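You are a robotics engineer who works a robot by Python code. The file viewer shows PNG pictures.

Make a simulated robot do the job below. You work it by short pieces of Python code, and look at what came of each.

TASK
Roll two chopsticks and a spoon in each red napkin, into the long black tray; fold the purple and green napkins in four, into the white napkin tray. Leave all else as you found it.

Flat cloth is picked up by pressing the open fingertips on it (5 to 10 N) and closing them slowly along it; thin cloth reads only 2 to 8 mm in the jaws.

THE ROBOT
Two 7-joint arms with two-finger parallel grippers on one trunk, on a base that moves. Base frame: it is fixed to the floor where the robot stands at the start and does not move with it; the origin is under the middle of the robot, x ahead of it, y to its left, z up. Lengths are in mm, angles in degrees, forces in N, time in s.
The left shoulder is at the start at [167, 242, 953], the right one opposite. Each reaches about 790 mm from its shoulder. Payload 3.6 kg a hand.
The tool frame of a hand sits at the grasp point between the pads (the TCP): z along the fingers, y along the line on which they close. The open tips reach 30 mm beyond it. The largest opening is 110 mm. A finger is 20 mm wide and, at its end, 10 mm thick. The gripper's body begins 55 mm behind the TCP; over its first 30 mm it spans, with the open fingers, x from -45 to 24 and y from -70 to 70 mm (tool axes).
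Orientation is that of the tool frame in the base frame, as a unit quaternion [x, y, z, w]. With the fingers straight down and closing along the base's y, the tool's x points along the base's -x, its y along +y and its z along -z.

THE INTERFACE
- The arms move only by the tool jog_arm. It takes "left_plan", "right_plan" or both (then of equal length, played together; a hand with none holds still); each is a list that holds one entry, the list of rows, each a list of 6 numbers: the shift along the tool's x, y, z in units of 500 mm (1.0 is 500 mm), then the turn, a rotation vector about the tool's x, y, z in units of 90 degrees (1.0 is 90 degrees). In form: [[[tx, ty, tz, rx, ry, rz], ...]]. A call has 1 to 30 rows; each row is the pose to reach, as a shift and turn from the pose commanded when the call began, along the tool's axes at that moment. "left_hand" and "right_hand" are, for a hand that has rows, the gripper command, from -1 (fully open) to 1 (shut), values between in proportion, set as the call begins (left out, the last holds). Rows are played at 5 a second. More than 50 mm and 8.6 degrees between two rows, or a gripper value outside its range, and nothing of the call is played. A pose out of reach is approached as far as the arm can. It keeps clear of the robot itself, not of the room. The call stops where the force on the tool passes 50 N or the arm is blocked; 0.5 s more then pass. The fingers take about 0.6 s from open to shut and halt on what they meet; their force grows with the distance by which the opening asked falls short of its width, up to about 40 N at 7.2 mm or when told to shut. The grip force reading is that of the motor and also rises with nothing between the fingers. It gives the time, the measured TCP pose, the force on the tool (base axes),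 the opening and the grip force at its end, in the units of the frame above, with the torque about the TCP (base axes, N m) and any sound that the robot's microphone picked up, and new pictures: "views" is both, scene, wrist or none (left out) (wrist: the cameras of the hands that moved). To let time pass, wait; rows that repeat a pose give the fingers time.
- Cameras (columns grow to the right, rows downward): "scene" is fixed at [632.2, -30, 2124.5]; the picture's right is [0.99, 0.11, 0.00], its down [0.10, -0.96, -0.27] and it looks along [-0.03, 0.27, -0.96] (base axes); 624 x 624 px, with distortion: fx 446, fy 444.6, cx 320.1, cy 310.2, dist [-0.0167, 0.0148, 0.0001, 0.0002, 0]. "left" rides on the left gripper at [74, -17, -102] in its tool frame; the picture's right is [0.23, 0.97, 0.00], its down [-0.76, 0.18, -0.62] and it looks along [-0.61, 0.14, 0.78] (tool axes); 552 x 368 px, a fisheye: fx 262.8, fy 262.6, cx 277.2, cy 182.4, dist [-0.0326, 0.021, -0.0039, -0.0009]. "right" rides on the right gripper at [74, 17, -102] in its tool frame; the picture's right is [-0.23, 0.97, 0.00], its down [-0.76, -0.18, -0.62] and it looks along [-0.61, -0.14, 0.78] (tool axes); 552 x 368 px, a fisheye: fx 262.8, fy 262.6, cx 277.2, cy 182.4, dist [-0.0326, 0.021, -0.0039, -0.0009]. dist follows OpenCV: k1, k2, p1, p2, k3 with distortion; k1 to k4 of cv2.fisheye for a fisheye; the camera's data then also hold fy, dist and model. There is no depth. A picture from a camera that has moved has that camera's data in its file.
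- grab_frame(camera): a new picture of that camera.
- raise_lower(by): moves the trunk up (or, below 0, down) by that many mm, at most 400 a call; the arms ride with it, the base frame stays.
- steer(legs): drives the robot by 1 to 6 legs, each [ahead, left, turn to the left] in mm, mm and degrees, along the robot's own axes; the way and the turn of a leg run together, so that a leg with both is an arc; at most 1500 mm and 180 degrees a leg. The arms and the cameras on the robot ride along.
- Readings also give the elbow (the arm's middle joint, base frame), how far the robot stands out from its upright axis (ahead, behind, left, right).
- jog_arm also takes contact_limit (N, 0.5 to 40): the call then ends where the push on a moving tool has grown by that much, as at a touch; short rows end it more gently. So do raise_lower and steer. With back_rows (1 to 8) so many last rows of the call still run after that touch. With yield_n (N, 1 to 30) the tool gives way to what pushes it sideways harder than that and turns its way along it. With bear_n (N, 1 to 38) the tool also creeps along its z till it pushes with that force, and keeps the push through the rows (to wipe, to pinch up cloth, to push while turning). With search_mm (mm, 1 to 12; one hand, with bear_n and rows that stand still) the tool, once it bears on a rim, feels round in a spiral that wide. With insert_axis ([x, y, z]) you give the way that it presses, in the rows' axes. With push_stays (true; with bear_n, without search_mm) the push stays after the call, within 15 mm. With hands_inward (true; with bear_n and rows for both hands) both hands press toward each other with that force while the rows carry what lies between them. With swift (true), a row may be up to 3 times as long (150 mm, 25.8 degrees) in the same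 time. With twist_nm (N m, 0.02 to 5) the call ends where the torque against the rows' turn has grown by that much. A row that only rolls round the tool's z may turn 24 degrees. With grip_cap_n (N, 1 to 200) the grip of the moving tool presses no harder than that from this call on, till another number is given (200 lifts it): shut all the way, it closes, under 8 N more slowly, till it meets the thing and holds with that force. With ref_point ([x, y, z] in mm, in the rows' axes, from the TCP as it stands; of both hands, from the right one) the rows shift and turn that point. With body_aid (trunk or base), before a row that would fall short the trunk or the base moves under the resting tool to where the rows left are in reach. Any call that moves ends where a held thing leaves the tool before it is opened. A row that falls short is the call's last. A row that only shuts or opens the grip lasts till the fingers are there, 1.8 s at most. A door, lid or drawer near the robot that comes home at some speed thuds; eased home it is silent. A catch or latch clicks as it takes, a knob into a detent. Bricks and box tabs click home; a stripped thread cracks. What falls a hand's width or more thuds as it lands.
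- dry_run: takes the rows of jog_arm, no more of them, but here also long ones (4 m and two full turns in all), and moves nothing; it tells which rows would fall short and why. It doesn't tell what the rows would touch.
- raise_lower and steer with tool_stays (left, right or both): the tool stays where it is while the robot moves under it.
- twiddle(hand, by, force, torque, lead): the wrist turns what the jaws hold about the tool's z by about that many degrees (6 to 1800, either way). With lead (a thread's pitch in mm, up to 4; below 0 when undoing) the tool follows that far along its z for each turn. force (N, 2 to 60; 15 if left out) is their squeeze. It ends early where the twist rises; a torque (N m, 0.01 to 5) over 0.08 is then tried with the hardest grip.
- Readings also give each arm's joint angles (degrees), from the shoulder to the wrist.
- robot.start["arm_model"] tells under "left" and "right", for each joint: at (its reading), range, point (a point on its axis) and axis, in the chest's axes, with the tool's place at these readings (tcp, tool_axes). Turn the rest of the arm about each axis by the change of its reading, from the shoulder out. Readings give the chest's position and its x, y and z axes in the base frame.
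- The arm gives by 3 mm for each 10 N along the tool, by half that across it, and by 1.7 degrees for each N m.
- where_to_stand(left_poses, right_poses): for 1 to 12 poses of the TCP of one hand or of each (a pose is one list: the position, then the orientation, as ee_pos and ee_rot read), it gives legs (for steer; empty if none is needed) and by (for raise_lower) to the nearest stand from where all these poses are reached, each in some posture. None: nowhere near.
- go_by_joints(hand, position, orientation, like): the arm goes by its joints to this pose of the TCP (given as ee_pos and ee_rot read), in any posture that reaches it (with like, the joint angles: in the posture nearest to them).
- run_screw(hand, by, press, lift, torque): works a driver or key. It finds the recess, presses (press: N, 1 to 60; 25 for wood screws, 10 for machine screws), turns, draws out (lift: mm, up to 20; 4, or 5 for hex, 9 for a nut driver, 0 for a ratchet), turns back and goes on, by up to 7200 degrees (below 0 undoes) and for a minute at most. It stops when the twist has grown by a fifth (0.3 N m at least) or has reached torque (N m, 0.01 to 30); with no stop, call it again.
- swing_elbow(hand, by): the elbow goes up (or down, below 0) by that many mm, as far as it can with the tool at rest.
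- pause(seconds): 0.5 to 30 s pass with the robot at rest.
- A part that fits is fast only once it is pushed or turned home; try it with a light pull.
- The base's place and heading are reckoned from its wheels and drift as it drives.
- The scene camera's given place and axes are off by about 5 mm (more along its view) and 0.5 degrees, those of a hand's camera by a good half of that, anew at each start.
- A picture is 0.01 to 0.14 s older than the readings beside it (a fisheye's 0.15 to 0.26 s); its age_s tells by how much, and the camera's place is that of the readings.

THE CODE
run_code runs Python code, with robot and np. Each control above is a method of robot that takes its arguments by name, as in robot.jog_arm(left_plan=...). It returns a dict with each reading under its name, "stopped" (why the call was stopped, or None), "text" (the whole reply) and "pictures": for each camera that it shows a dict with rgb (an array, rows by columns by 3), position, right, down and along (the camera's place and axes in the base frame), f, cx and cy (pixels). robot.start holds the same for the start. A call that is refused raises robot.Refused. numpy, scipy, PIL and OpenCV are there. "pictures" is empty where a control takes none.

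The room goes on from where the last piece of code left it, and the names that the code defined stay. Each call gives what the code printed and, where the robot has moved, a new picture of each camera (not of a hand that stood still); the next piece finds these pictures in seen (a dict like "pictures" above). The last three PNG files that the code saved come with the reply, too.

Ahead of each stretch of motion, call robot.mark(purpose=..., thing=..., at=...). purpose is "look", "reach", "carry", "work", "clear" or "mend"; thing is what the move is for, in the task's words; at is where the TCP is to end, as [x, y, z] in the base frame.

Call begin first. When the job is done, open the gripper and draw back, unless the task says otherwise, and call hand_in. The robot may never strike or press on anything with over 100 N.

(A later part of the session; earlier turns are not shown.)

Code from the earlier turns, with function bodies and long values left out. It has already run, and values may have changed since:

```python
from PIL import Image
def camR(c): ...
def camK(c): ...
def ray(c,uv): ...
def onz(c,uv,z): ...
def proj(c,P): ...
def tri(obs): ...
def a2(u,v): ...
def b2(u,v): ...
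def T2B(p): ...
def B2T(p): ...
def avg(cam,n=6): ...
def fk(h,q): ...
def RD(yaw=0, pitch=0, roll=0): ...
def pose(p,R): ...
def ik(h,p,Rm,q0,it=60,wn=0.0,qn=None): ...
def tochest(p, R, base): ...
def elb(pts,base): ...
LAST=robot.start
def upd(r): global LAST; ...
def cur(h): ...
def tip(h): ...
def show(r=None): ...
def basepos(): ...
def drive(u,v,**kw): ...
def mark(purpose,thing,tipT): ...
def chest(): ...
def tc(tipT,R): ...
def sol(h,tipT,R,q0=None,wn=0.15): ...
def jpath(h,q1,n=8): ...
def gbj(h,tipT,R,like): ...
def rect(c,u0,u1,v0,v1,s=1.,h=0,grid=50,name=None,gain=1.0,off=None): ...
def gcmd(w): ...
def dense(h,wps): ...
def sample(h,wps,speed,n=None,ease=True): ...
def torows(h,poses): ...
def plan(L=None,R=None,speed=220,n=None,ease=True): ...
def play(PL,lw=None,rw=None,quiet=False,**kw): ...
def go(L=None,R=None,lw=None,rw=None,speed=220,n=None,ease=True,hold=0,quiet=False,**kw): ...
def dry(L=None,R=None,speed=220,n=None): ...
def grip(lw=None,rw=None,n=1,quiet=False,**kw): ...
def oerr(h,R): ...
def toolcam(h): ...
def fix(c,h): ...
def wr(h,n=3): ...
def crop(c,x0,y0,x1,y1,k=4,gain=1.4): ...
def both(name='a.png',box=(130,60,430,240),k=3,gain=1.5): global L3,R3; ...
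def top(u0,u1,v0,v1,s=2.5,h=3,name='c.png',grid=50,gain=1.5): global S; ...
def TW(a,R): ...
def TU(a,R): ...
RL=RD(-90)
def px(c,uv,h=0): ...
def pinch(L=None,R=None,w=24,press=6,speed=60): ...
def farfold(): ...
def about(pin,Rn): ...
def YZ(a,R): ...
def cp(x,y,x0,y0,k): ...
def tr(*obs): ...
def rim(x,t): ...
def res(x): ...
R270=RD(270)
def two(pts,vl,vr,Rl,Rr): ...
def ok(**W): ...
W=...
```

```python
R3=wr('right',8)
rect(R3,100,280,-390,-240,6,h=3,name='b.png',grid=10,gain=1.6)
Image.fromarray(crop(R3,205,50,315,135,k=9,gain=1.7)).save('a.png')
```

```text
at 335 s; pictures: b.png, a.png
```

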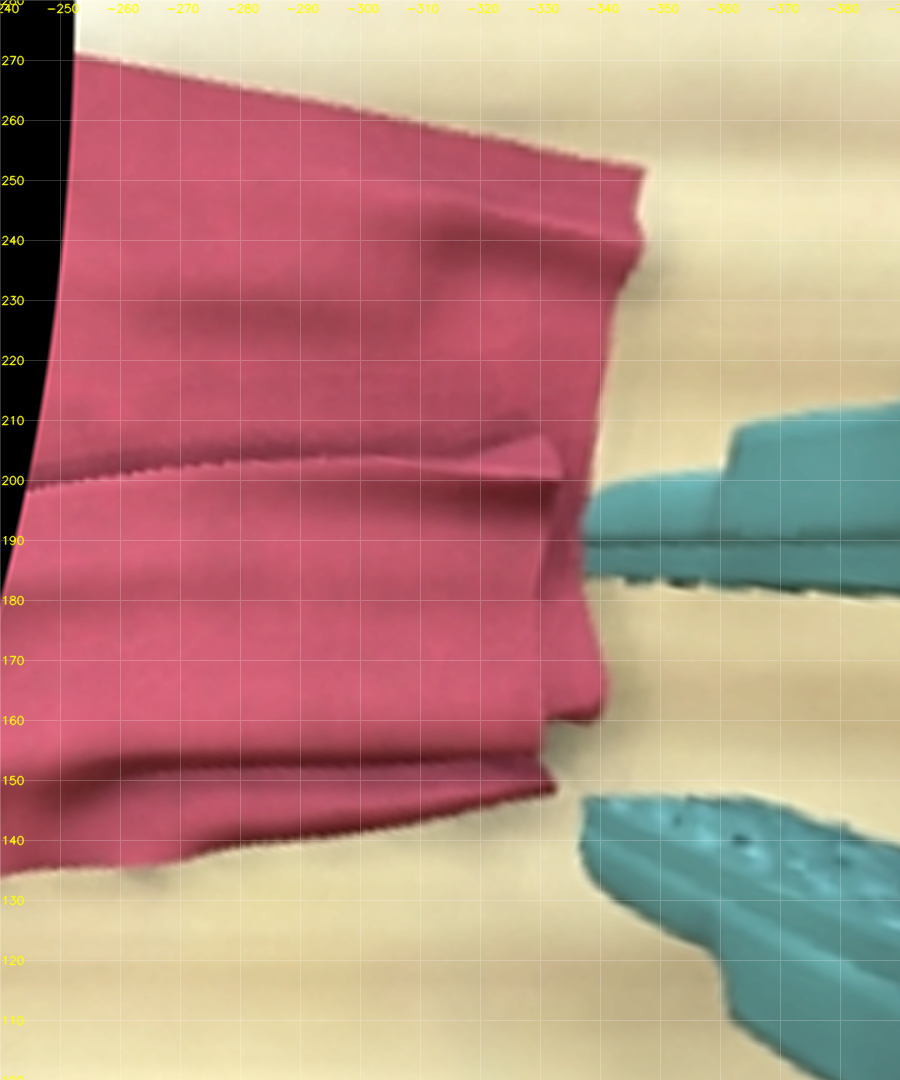

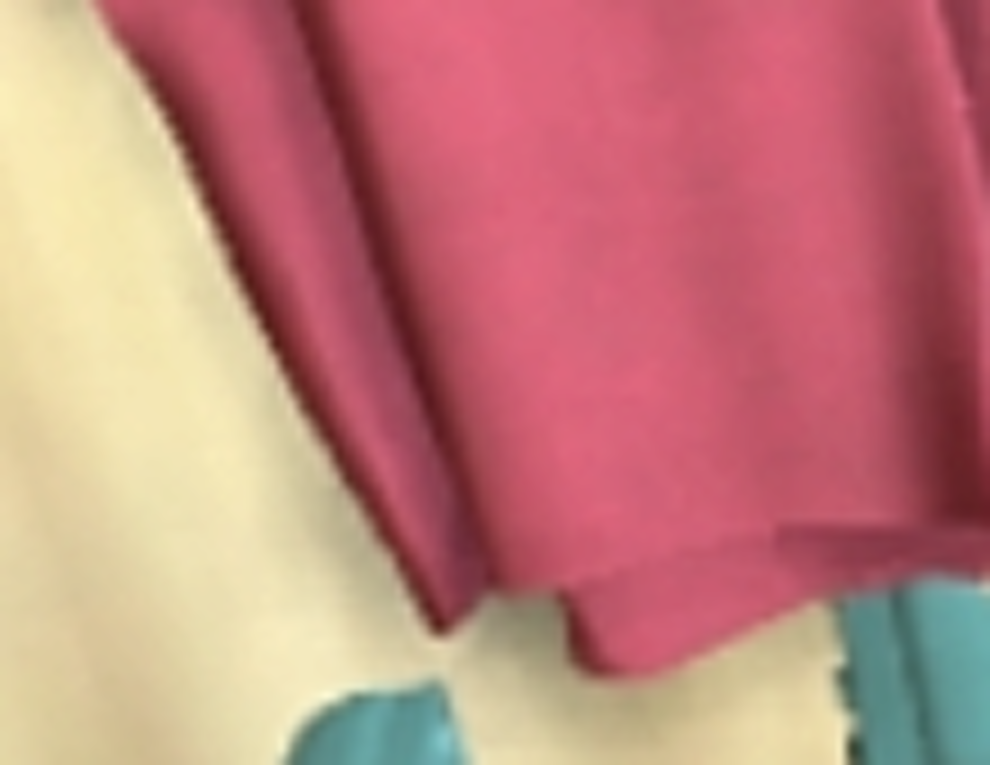

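```python
R277=RD(277)
go(R=[([148,-320,16],R277)],rw=20,speed=110,quiet=True)
pinch(R=([148,-320,3],R277),w=20,press=5)
W=dict(L=[([130,-44,90],RL),([160,-42,255],TW(20,RL))],R=[([145,-322,90],R270),([160,-322,255],TW(20,R270))])
if ok(**W):
    go(**W,lw=0,rw=0,grip_cap_n=25,speed=150,hold=2)
    both('a.png',box=(100,0,460,240),k=3)
```

```text
t 339.4 stopped: None
  left tip [120.1 -45.3  26.9] w 1.6 gf 40.2 F [ 0.8 -0.4 -1. ] q [ 114    0  -76  106 -134  130  149]
  right tip [ 149.8 -319.2    2.2] w 2.0 gf 17.0 F [-0.2  0.5  4.5] q [ 115   79  -80  130 -125  122  -87]
7 every row is in reach
t 341.9 stopped: None
  left tip [162.2 -41.1 253.8] w 1.7 gf 24.7 F [-0.8 -0.5 -0.5] q [ 151    0  -72   87 -127  138  129]
  right tip [ 158.4 -323.3  252.5] w 2.2 gf 24.5 F [-0.1  0.   0.4] q [ 156   69  -77  114 -137  159 -107]
at 342 s; pictures: scene, right, left, a.png
```

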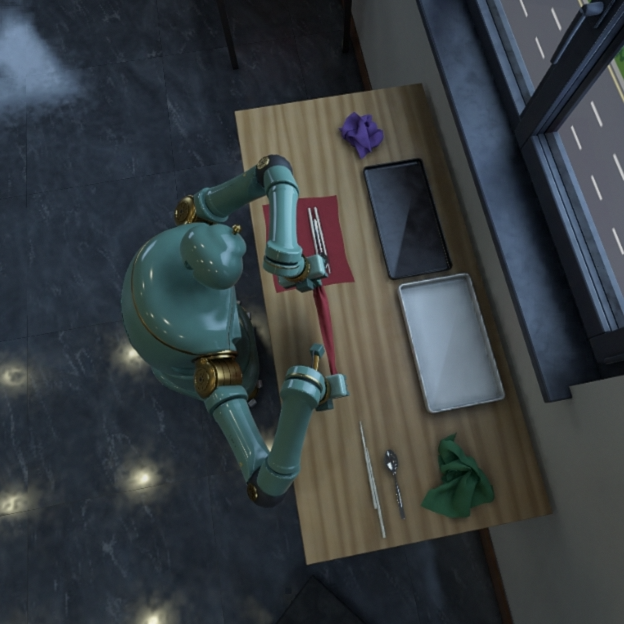

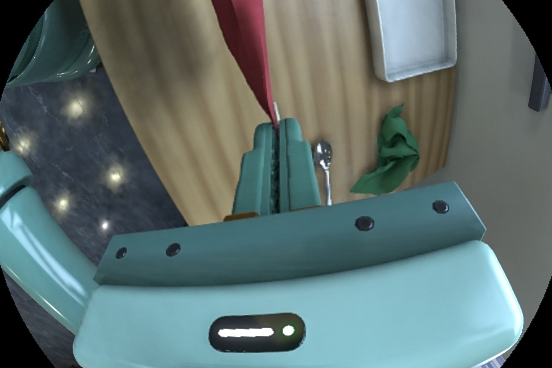

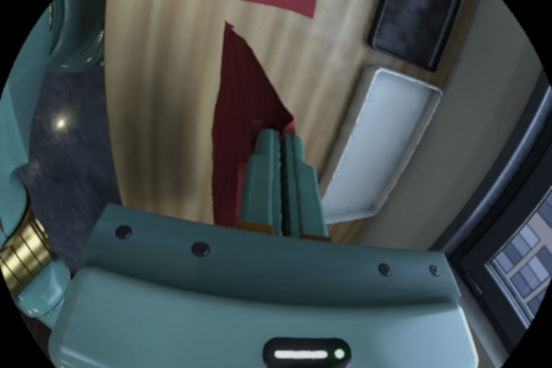

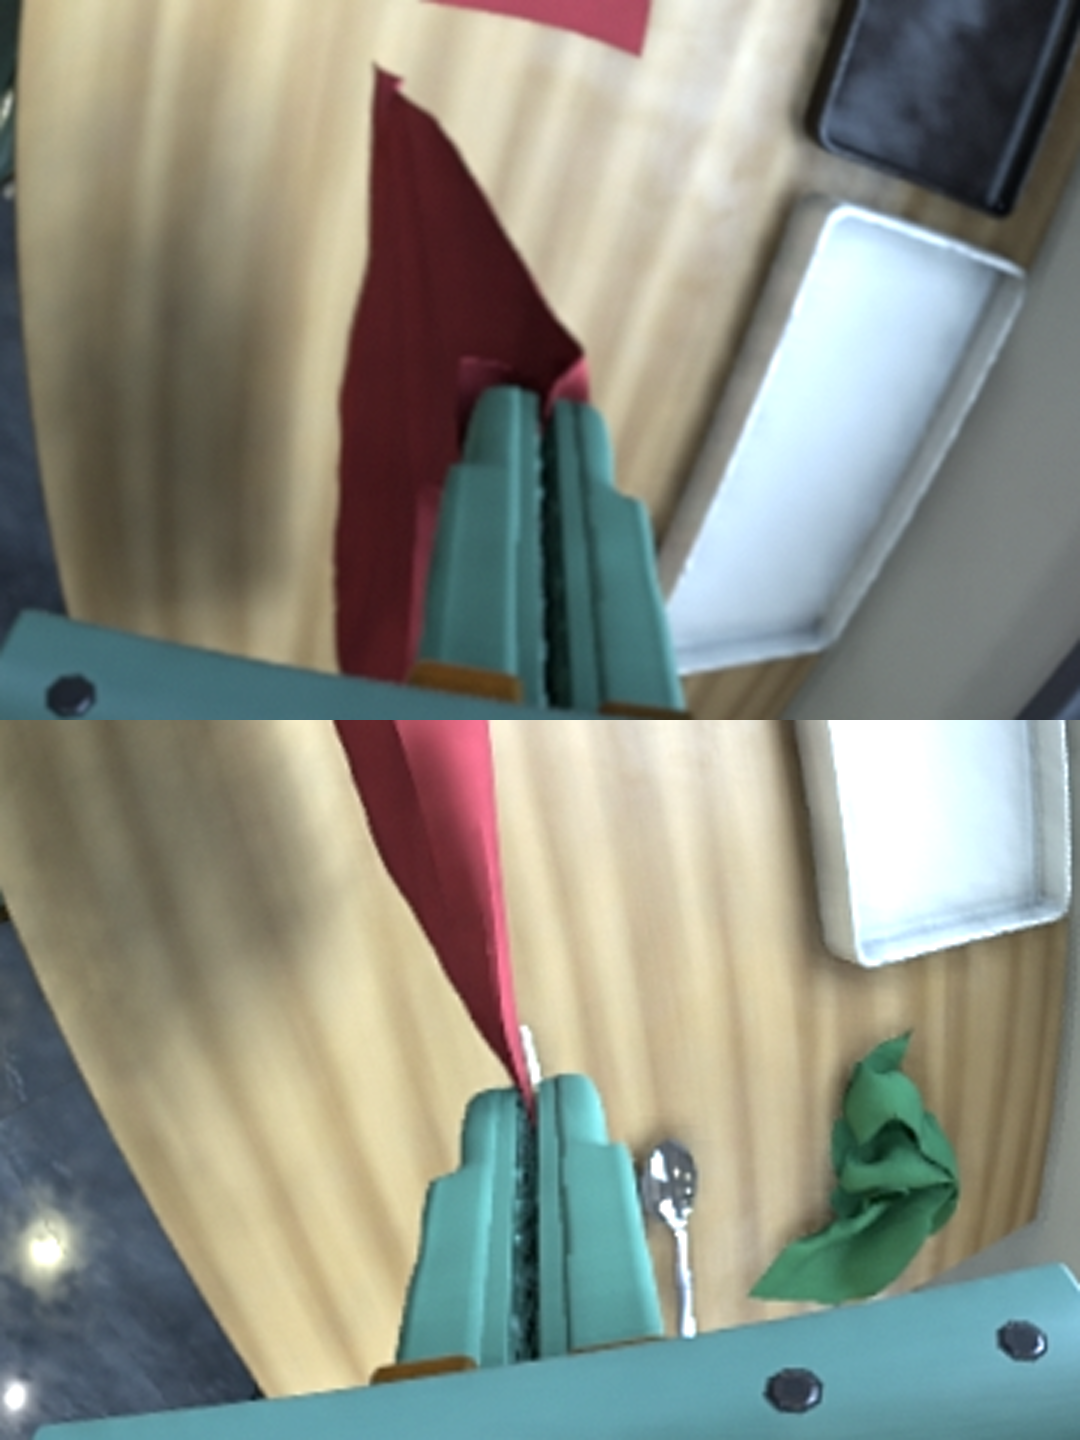

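```python
pts=[(150,228,20),(235,125,8),(315,40,-8),(345,10,-15)]
W=two(pts,-41,-325,RL,R270)
if ok(**W):
    mark('mend','red napkin',[345,-180,10])
    go(**W,speed=170,hold=1)
    both('a.png',box=(60,0,500,260),k=2)
    top(50,420,-420,20,2.5,name='top2.png')
```

```text
9 left hand would fall short: row 9 (row 9: joint 2 at its end (1 is at the shoulder); short by 19.0 mm and 3.0 degrees; no clear posture reaches the last pose from here; it does with the base 100.0 mm ahead and 0.0 to the left; it does with the tool turned by [9.0, -29.0, 0.0] degrees about the base axes; with body_aid the robot looks for a place from which the rows are in reach)
at 344 s; pictures: scene
```

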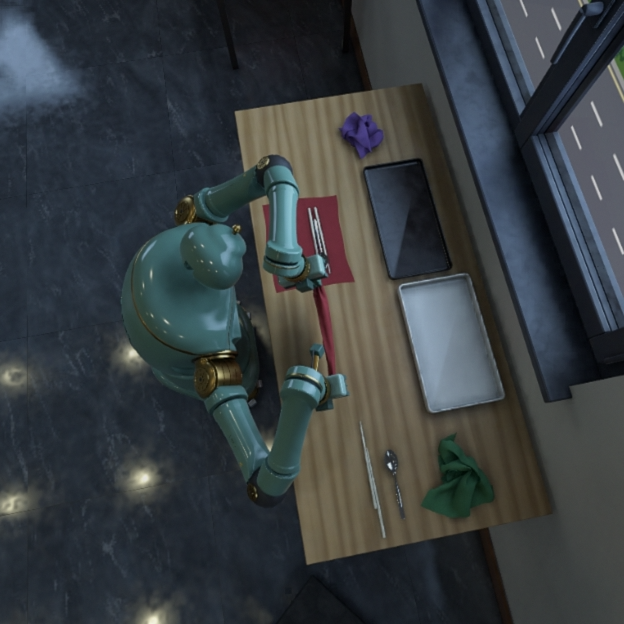

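```python
pts=[(145,228,20),(230,125,10),(312,40,2),(345,10,0)]
W=two(pts,-41,-325,RL,R270)
if ok(**W):
    mark('mend','red napkin',[345,-180,10])
    go(**W,speed=170,hold=1)
    both('a.png',box=(60,0,500,260),k=2)
    top(50,420,-420,20,2.5,name='top2.png')
```

```text
9 every row is in reach
t 346.8 stopped: None
  left tip [342.8 -42.7   8.6] w 1.7 gf 24.9 F [ 0.2 -1.1 -0.7] q [ 119  -10  -86   47 -129  118  106]
  right tip [ 344.  -324.4   10. ] w 2.2 gf 25.2 F [1.2 0.3 0.5] q [ 116   50  -82   80 -133  123 -102]
at 347 s; pictures: scene, right, left, a.png, top2.png
```

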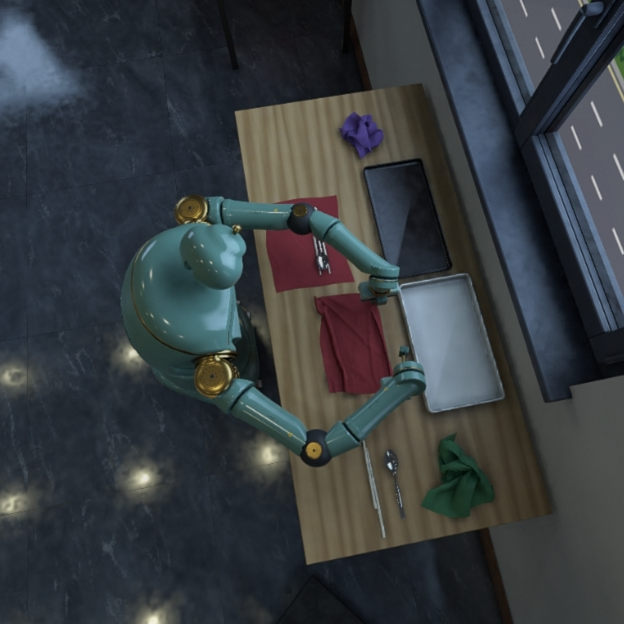

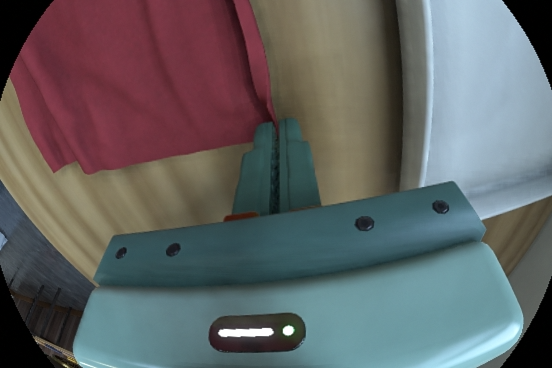

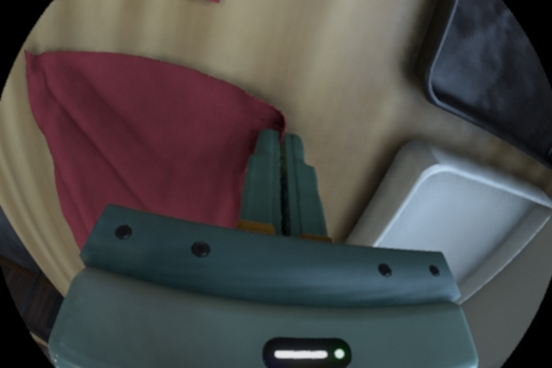

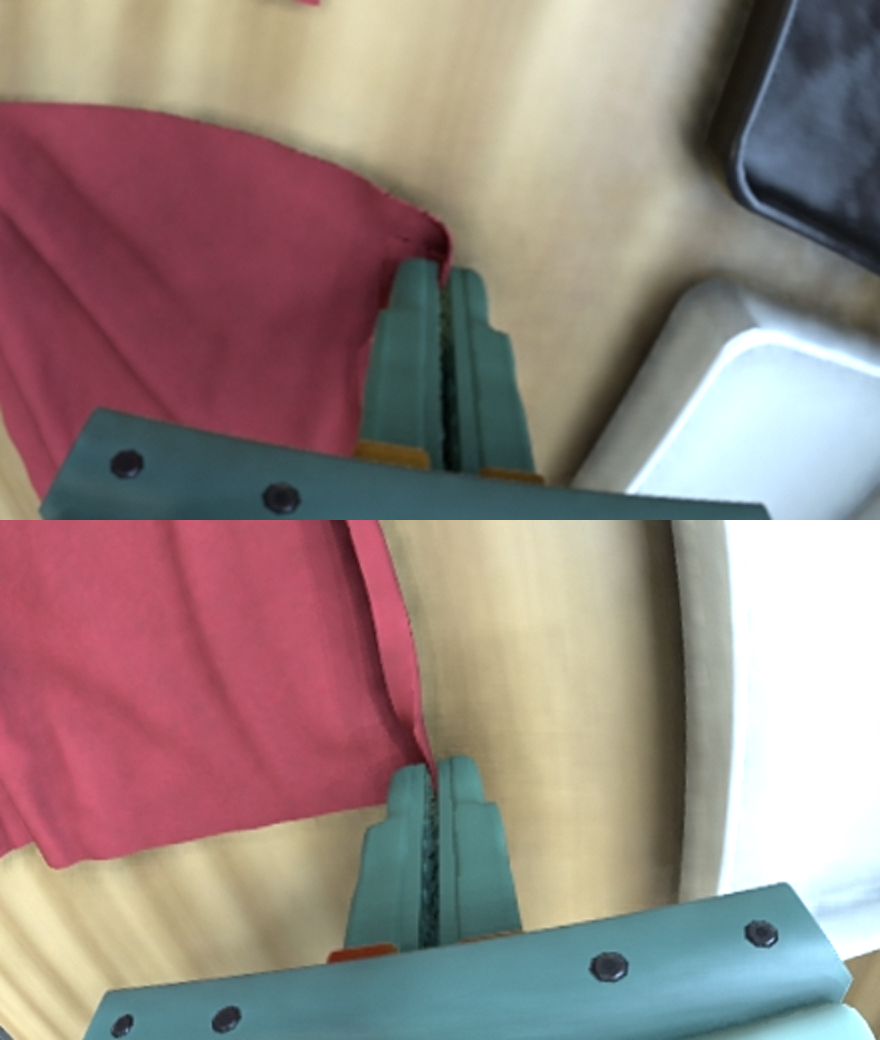

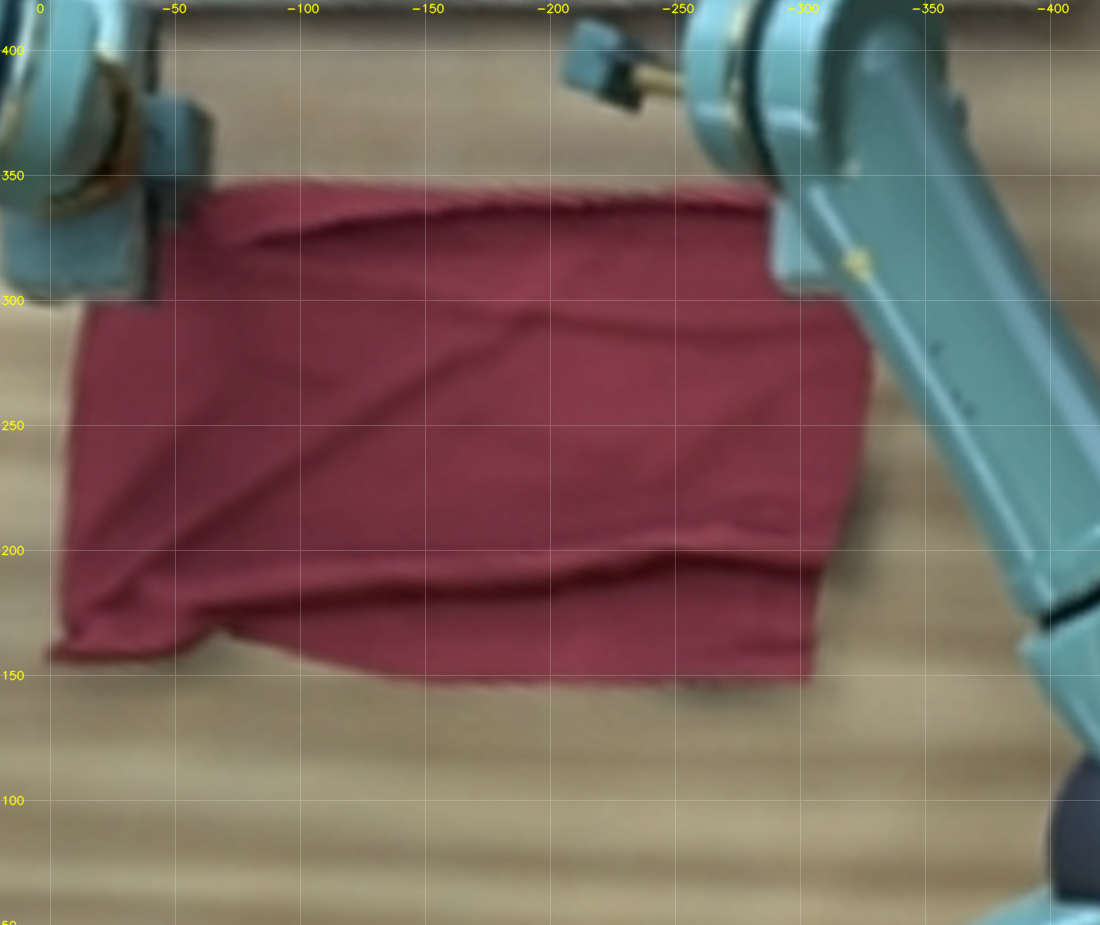

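```python
pts=[(352,120,15),(360,258,35)]
W=two(pts,-43,-326,RL,R270)
if ok(**W):
    go(**W,speed=170,hold=1)
    pts=[(330,228,32),(275,212,28),(165,112,12),(75,28,3),(48,8,0)]
    W=two(pts,-43,-326,RL,R270)
    if ok(**W):
        mark('mend','red napkin',[48,-180,8])
        go(**W,speed=160,hold=1)
    both('a.png',box=(60,0,500,260),k=2)
    top(0,420,-420,20,2.5,name='top2.png')
```

```text
7 every row is in reach
t 349.3 stopped: None
  left tip [360.5 -40.4 260.6] w 1.7 gf 24.9 F [ 0.1 -0.3  0.3] q [ 145   -6  -80   58 -139  118  113]
  right tip [ 363.8 -324.6  260. ] w 2.2 gf 25.7 F [-0.3  0.3  0. ] q [ 138   53  -72   88 -140  123  -99]
10 right hand would fall short: row 9, 10 (row 9: joint 4 at its end (1 is at the shoulder); short by 22.0 mm and 2.0 degrees; the last pose is in reach with the trunk moved by 100.0 mm; with body_aid the robot looks for a place from which the rows are in reach)
at 350 s; pictures: scene, right, left, a.png, top2.png
```

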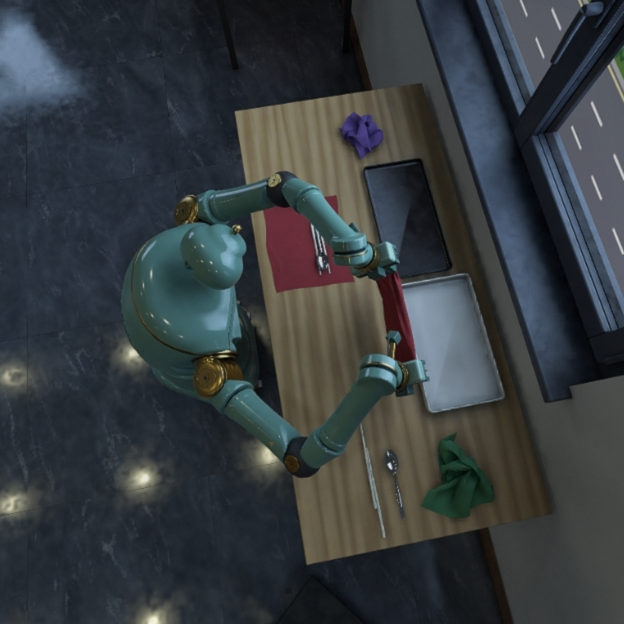

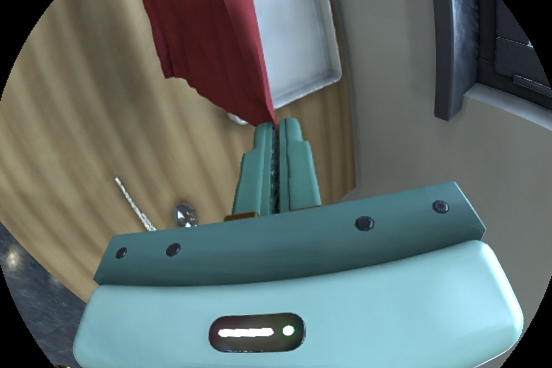

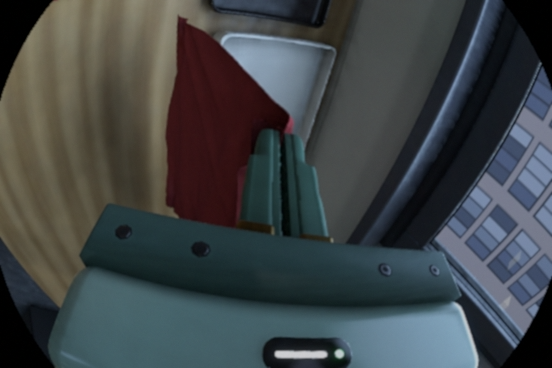

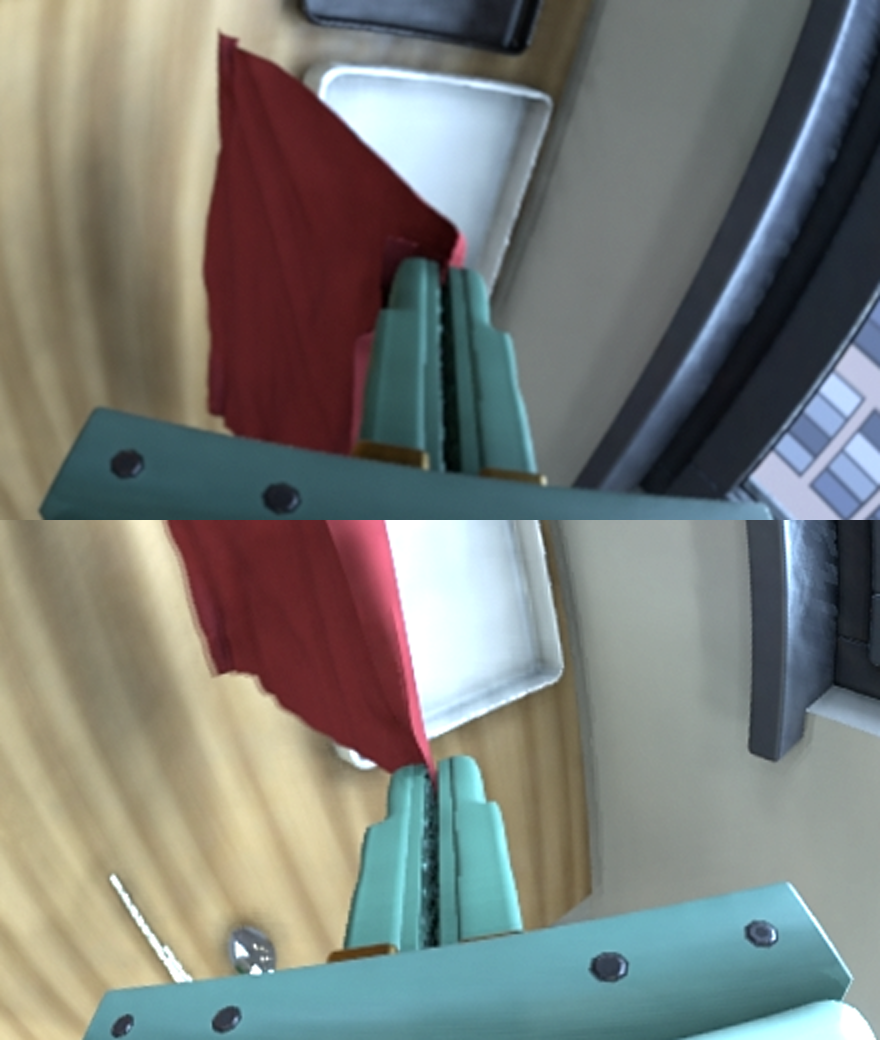

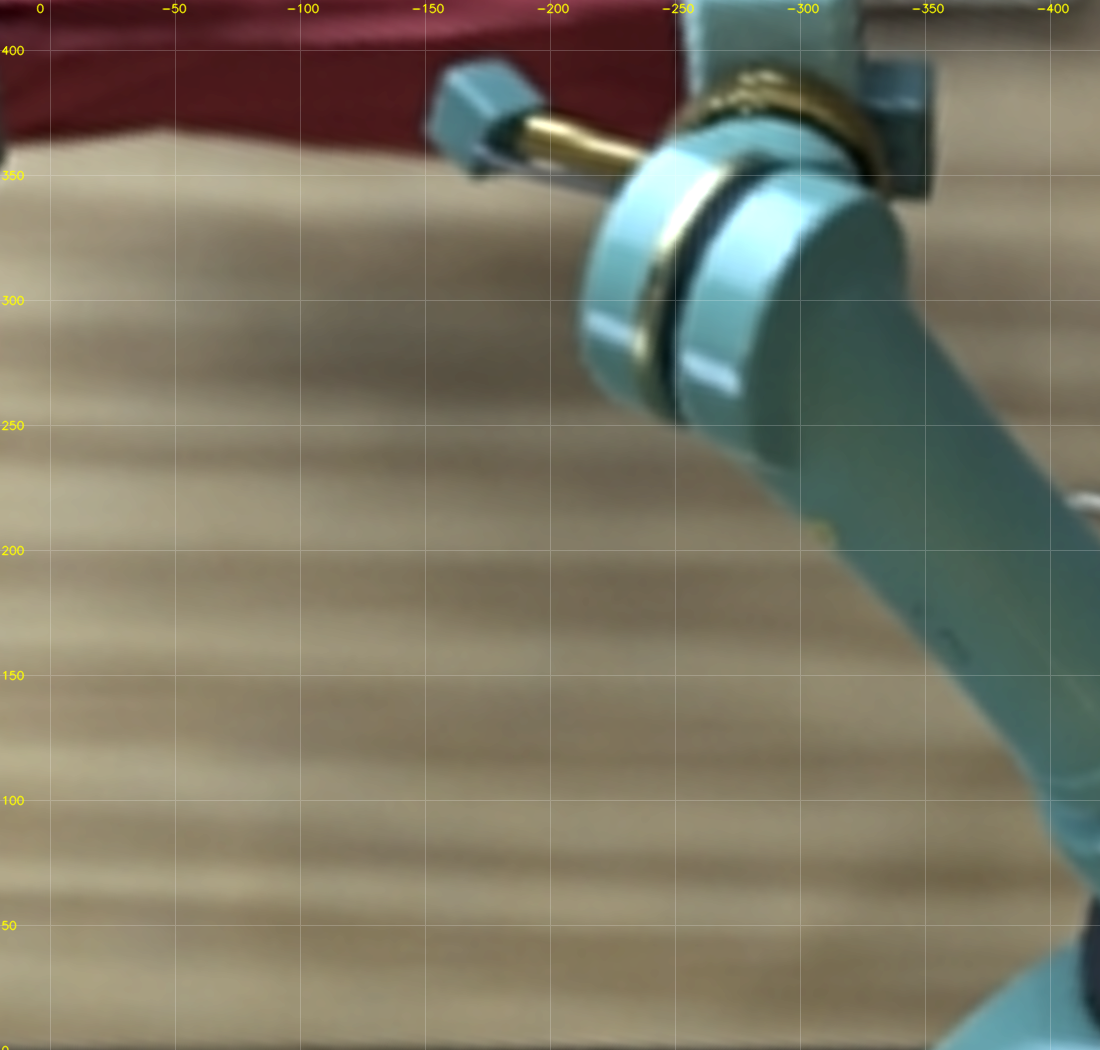

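```python
pts=[(335,232,32),(275,214,24),(168,114,6),(80,30,-10),(55,8,-14)]
W=two(pts,-52,-336,RL,R270)
if ok(**W):
    mark('mend','red napkin',[55,-190,8])
    go(**W,speed=150,hold=1)
    both('a.png',box=(60,0,500,260),k=2)
    top(0,420,-420,20,2.5,name='top2.png')
```

```text
10 every row is in reach
t 355.3 stopped: None
  left tip [ 55.5 -53.5   3.3] w 1.7 gf 24.3 F [-0.5 -0.4  1.2] q [ 105   -2  -74  108 -129  130  154]
  right tip [  52.8 -337.9    7.2] w 2.2 gf 24.5 F [ 0.9  1.6 -0.1] q [ 119   89  -83  138 -121  135  -88]
at 355 s; pictures: scene, right, left, a.png, top2.png
```

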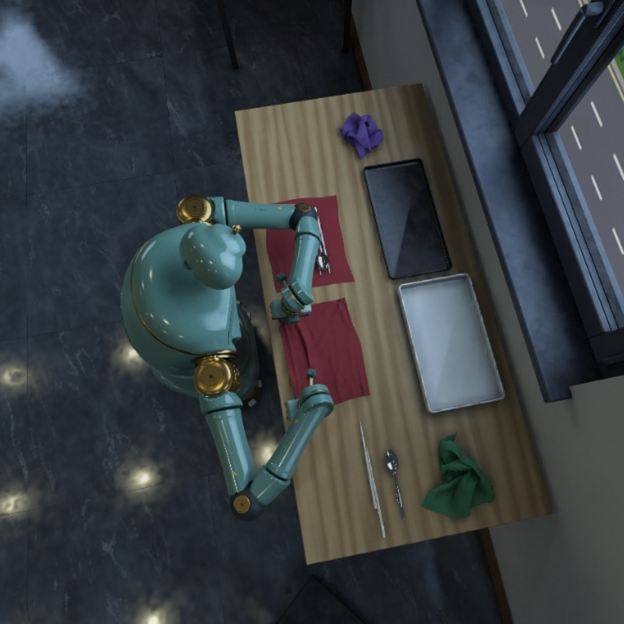

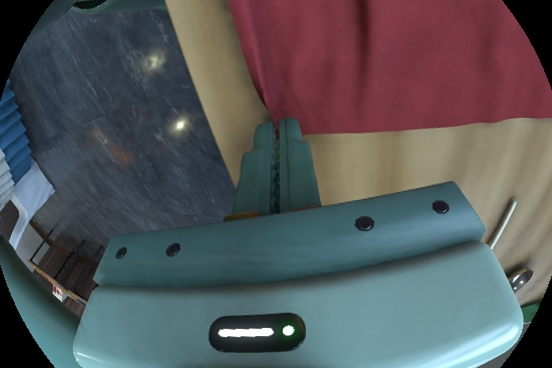

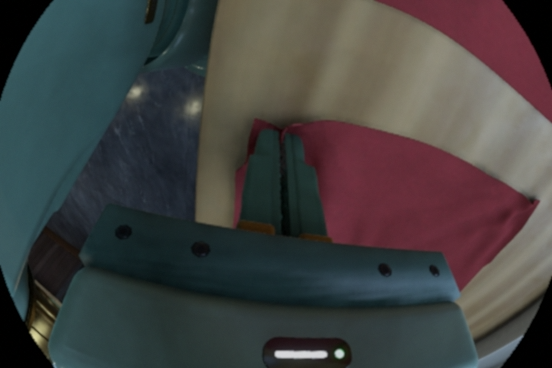

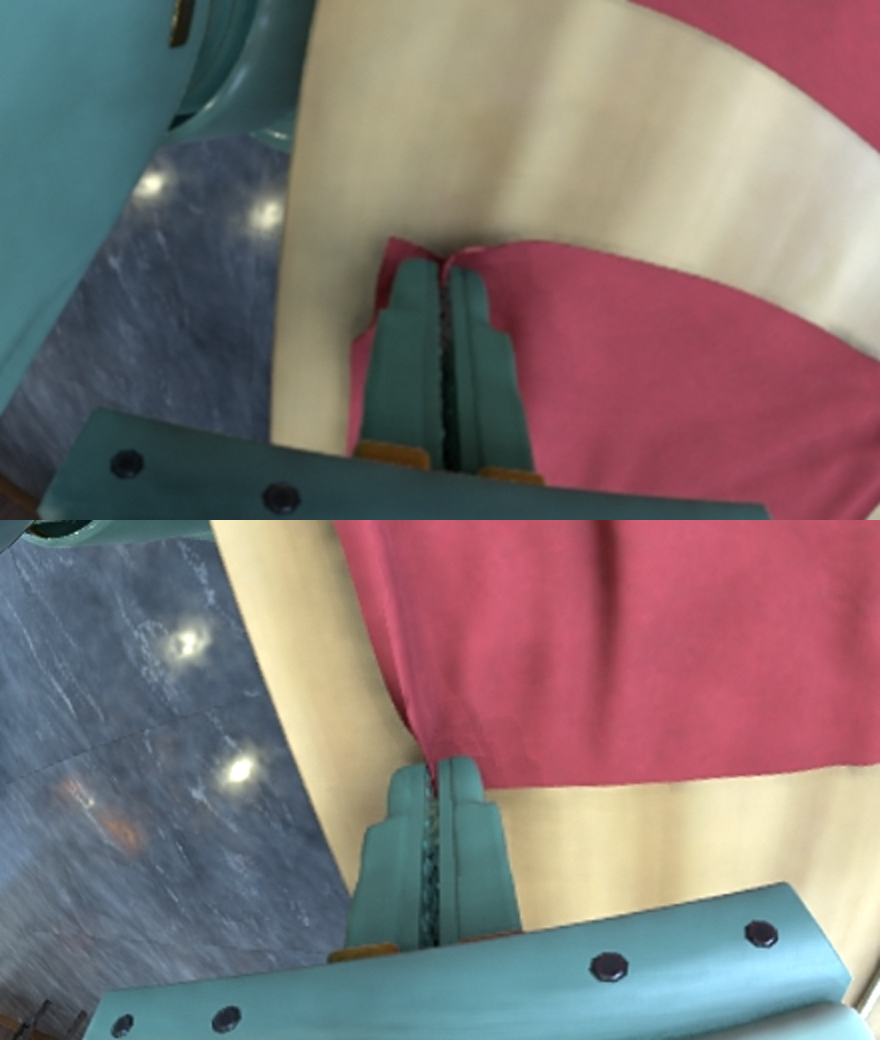

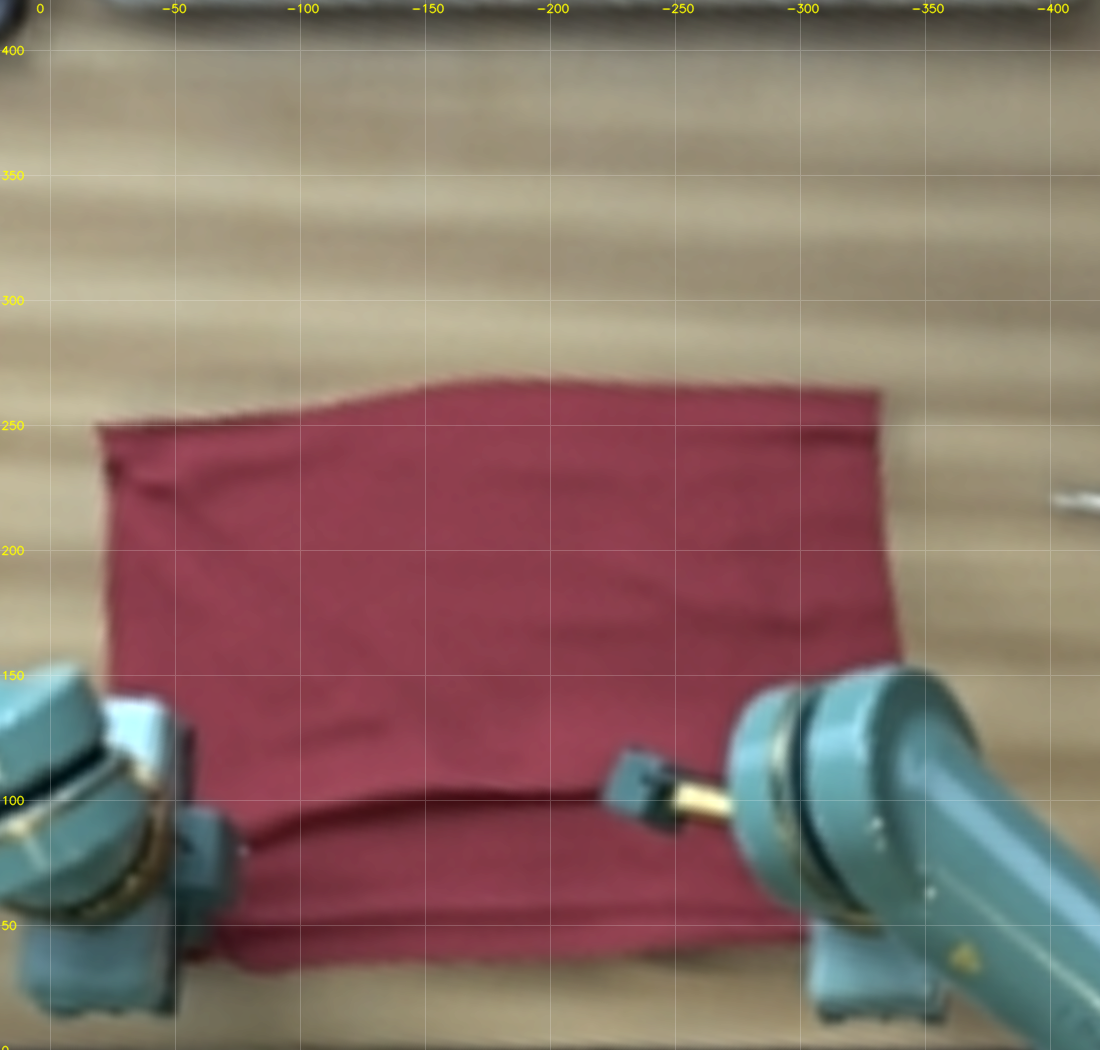

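```python
mark('clear','red napkin',[55,-190,45])
grip(lw=22,rw=22,n=2,quiet=True)
W=dict(L=[([50,-54,35],TW(-12,RL)),([120,0,90],RL),([200,30,110],RL)],R=[([48,-338,35],TW(-12,R270)),([130,-480,80],R270),([220,-640,45],R270)])
mark('reach','chopstick',[220,-660,2])
if ok(**W):
    go(**W,speed=240)
    R3=wr('right',4)
    rect(R3,170,320,-740,-560,5,h=4,name='b.png',grid=10,gain=1.5)
    top(0,420,-740,20,1.8,name='top2.png')
```

```text
10 every row is in reach
t 359.4 stopped: None
  left tip [204.2  26.7 108.6] w 21.9 gf 0.0 F [-1.  -0.3  0.1] q [ 127   13  -76   96 -125  133  127]
  right tip [ 221.  -640.    46.5] w 22.2 gf 0.1 F [ 0.8 -0.4  0.9] q [ 127   76  -86   57 -146  133 -158]
at 359 s; pictures: scene, right, left, b.png, top2.png
```

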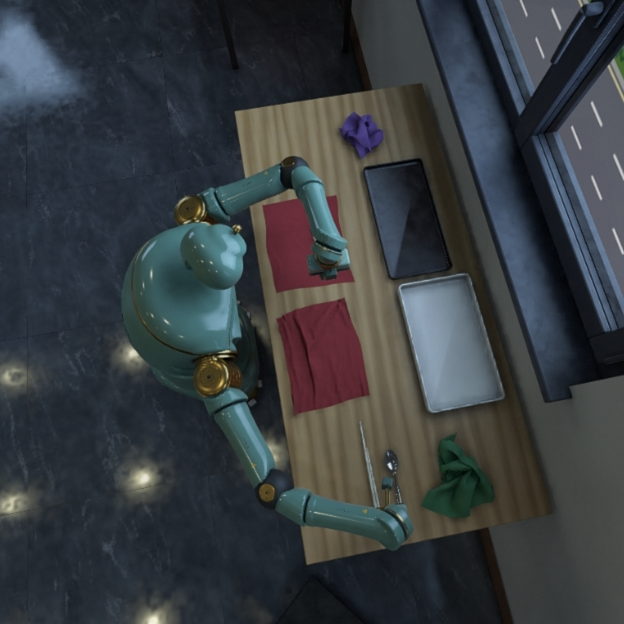

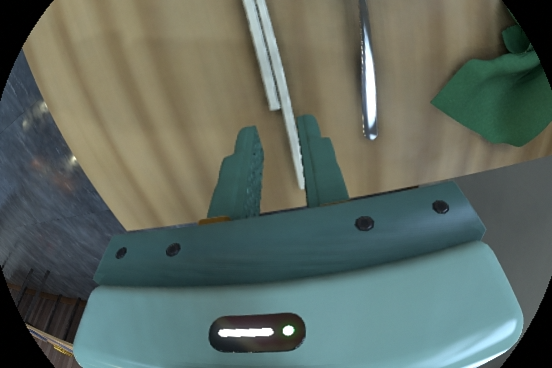

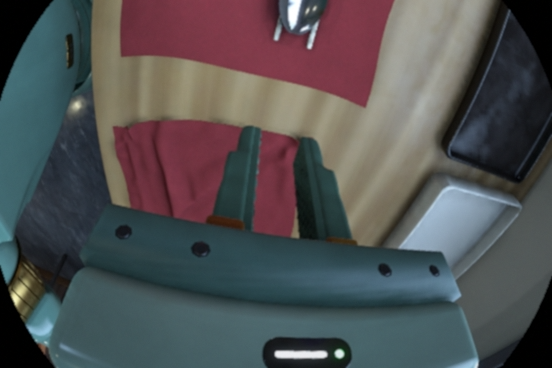

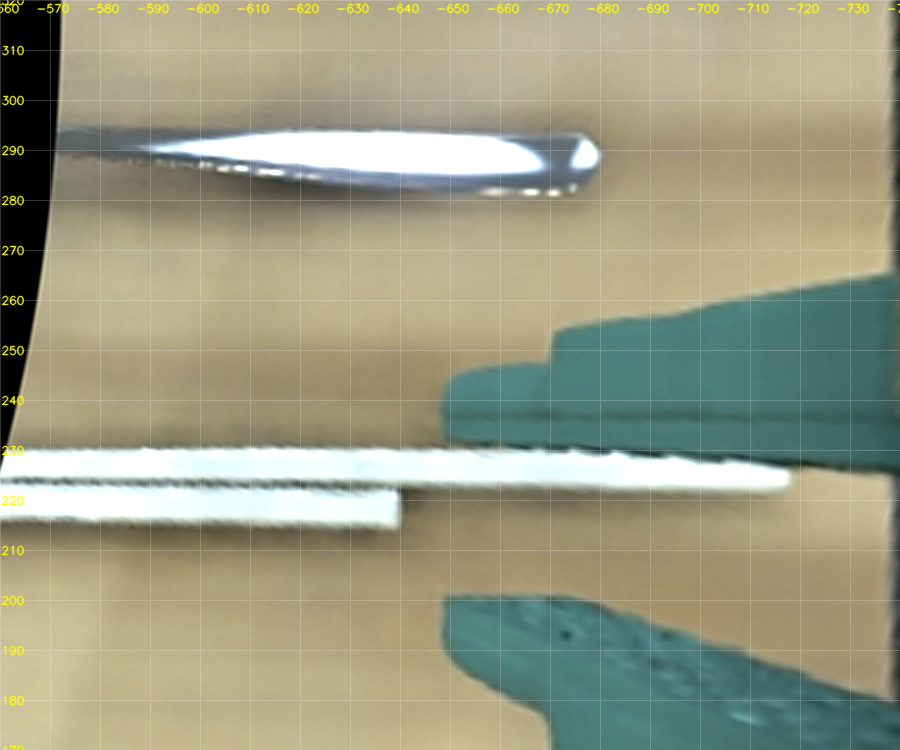

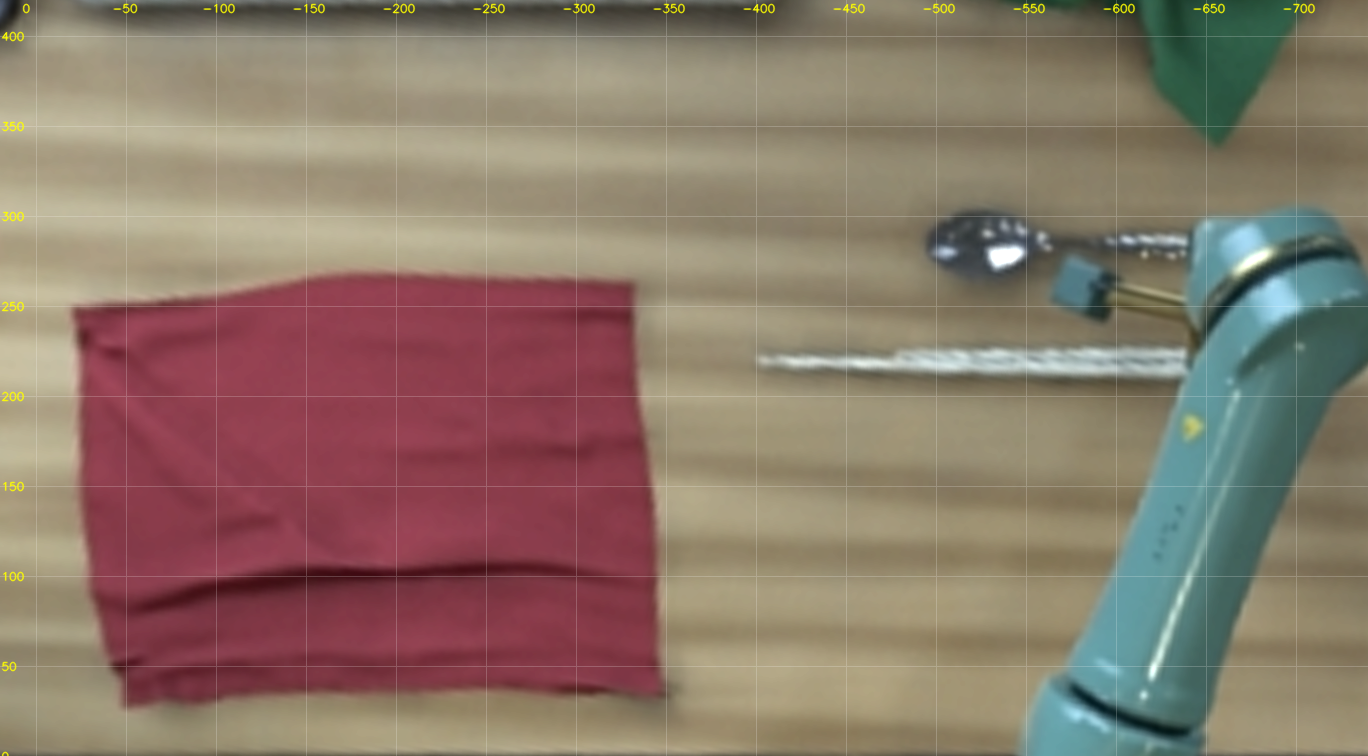

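```python
go(R=[([226,-656,18],R270)],rw=22,speed=110,quiet=True)
go(R=[([226,-656,1],R270)],speed=60,hold=1)
grip(rw=0,n=2,grip_cap_n=25)
if 3<LAST['right_width']<9:
    mark('carry','chopstick',[194,-239,3])
    go(R=[([227,-656,25],R270),([210,-450,55],R270),([194,-239,22],R270)],speed=220)
    go(R=[([194,-239,3.5],R270)],speed=60,hold=1)
    R3=wr('right',3);Image.fromarray(crop(R3,130,0,430,220,k=3,gain=1.5)).save('a.png')
```

```text
t 361.5 stopped: None
  left tip [204.2  26.7 108.5] w 21.9 gf 0.1 F [-1.2 -0.1  0. ] q [ 127   13  -76   96 -125  133  127]
  right tip [ 226.2 -654.7    0.1] w 22.2 gf 0.1 F [-0.6 -0.5 -0.1] q [ 118   76  -83   54 -138  122 -154]
t 362.6 stopped: None
  left tip [204.2  26.7 108.5] w 21.9 gf 0.1 F [-1.  -0.6 -0.5] q [ 127   13  -76   96 -125  133  127]
  right tip [ 225.9 -654.5   -0.4] w 6.2 gf 33.9 F [-0.4 -0.9 -0.3] q [ 118   75  -83   53 -138  122 -154]
t 365.4 stopped: None
  left tip [203.5  26.7 107. ] w 21.9 gf 0.0 F [-0.2 -1.2 -0.5] q [ 127   13  -76   96 -125  133  127]
  right tip [ 192.7 -237.8   24.6] w 6.2 gf 33.6 F [0.  0.4 0. ] q [ 112   59  -72  123 -130  131  -72]
t 366.4 stopped: None
  left tip [203.5  26.8 107. ] w 21.9 gf 0.0 F [ 0.9  0.3 -0.7] q [ 127   13  -76   96 -125  133  127]
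  right tip [ 195.1 -239.5    5.4] w 6.2 gf 33.8 F [ 0.5 -0.  -0.2] q [ 109   59  -72  123 -131  128  -71]
at 366 s; pictures: scene, right, a.png
```

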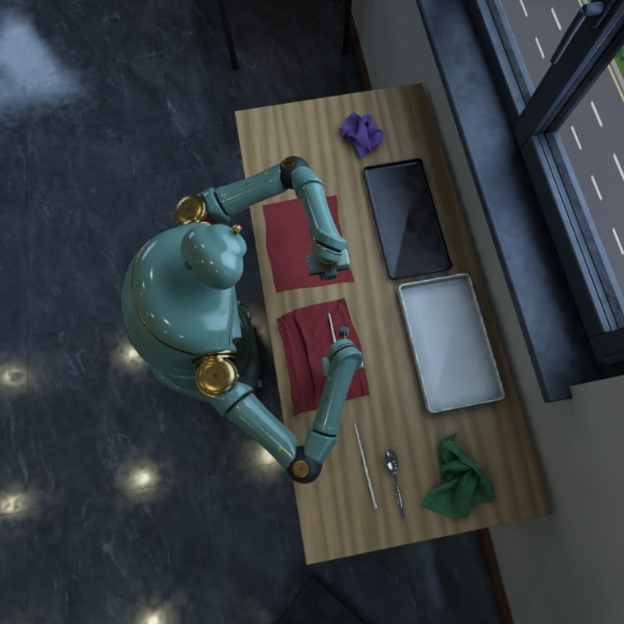

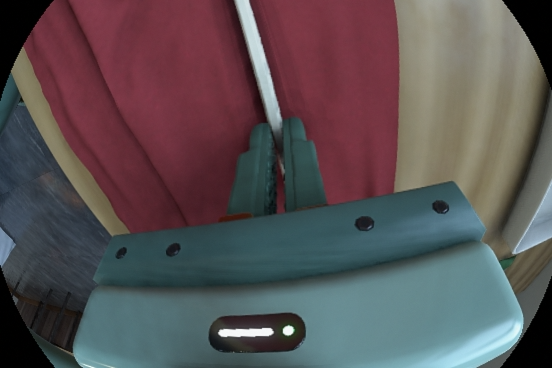

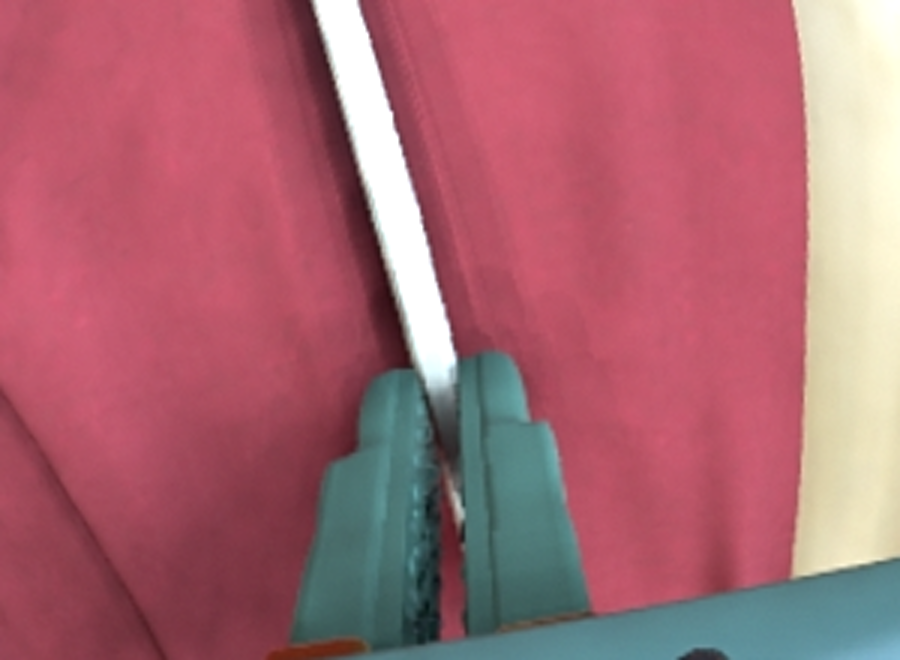

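```python
go(R=[([194.5,-239,2.2],R270)],speed=40,quiet=True)
grip(rw=14,n=2,quiet=True)
mark('reach','chopstick',[213,-540,2])
go(R=[([194.5,-239,30],R270),([205,-400,60],R270),([213,-530,40],R270)],rw=14,speed=240)
R3=wr('right',4)
rect(R3,170,320,-660,-460,5,h=4,name='b.png',grid=10,gain=1.5)
```

```text
t 374.5 stopped: None
  left tip [203.4  26.7 107. ] w 21.9 gf 0.0 F [0.7 0.1 0.2] q [ 127   13  -76   96 -125  133  127]
  right tip [ 211.8 -532.9   38.4] w 14.3 gf 0.0 F [ 0.  -0.2 -0.4] q [ 122   83  -83   88 -139  133 -133]
at 374 s; pictures: scene, right, b.png
```

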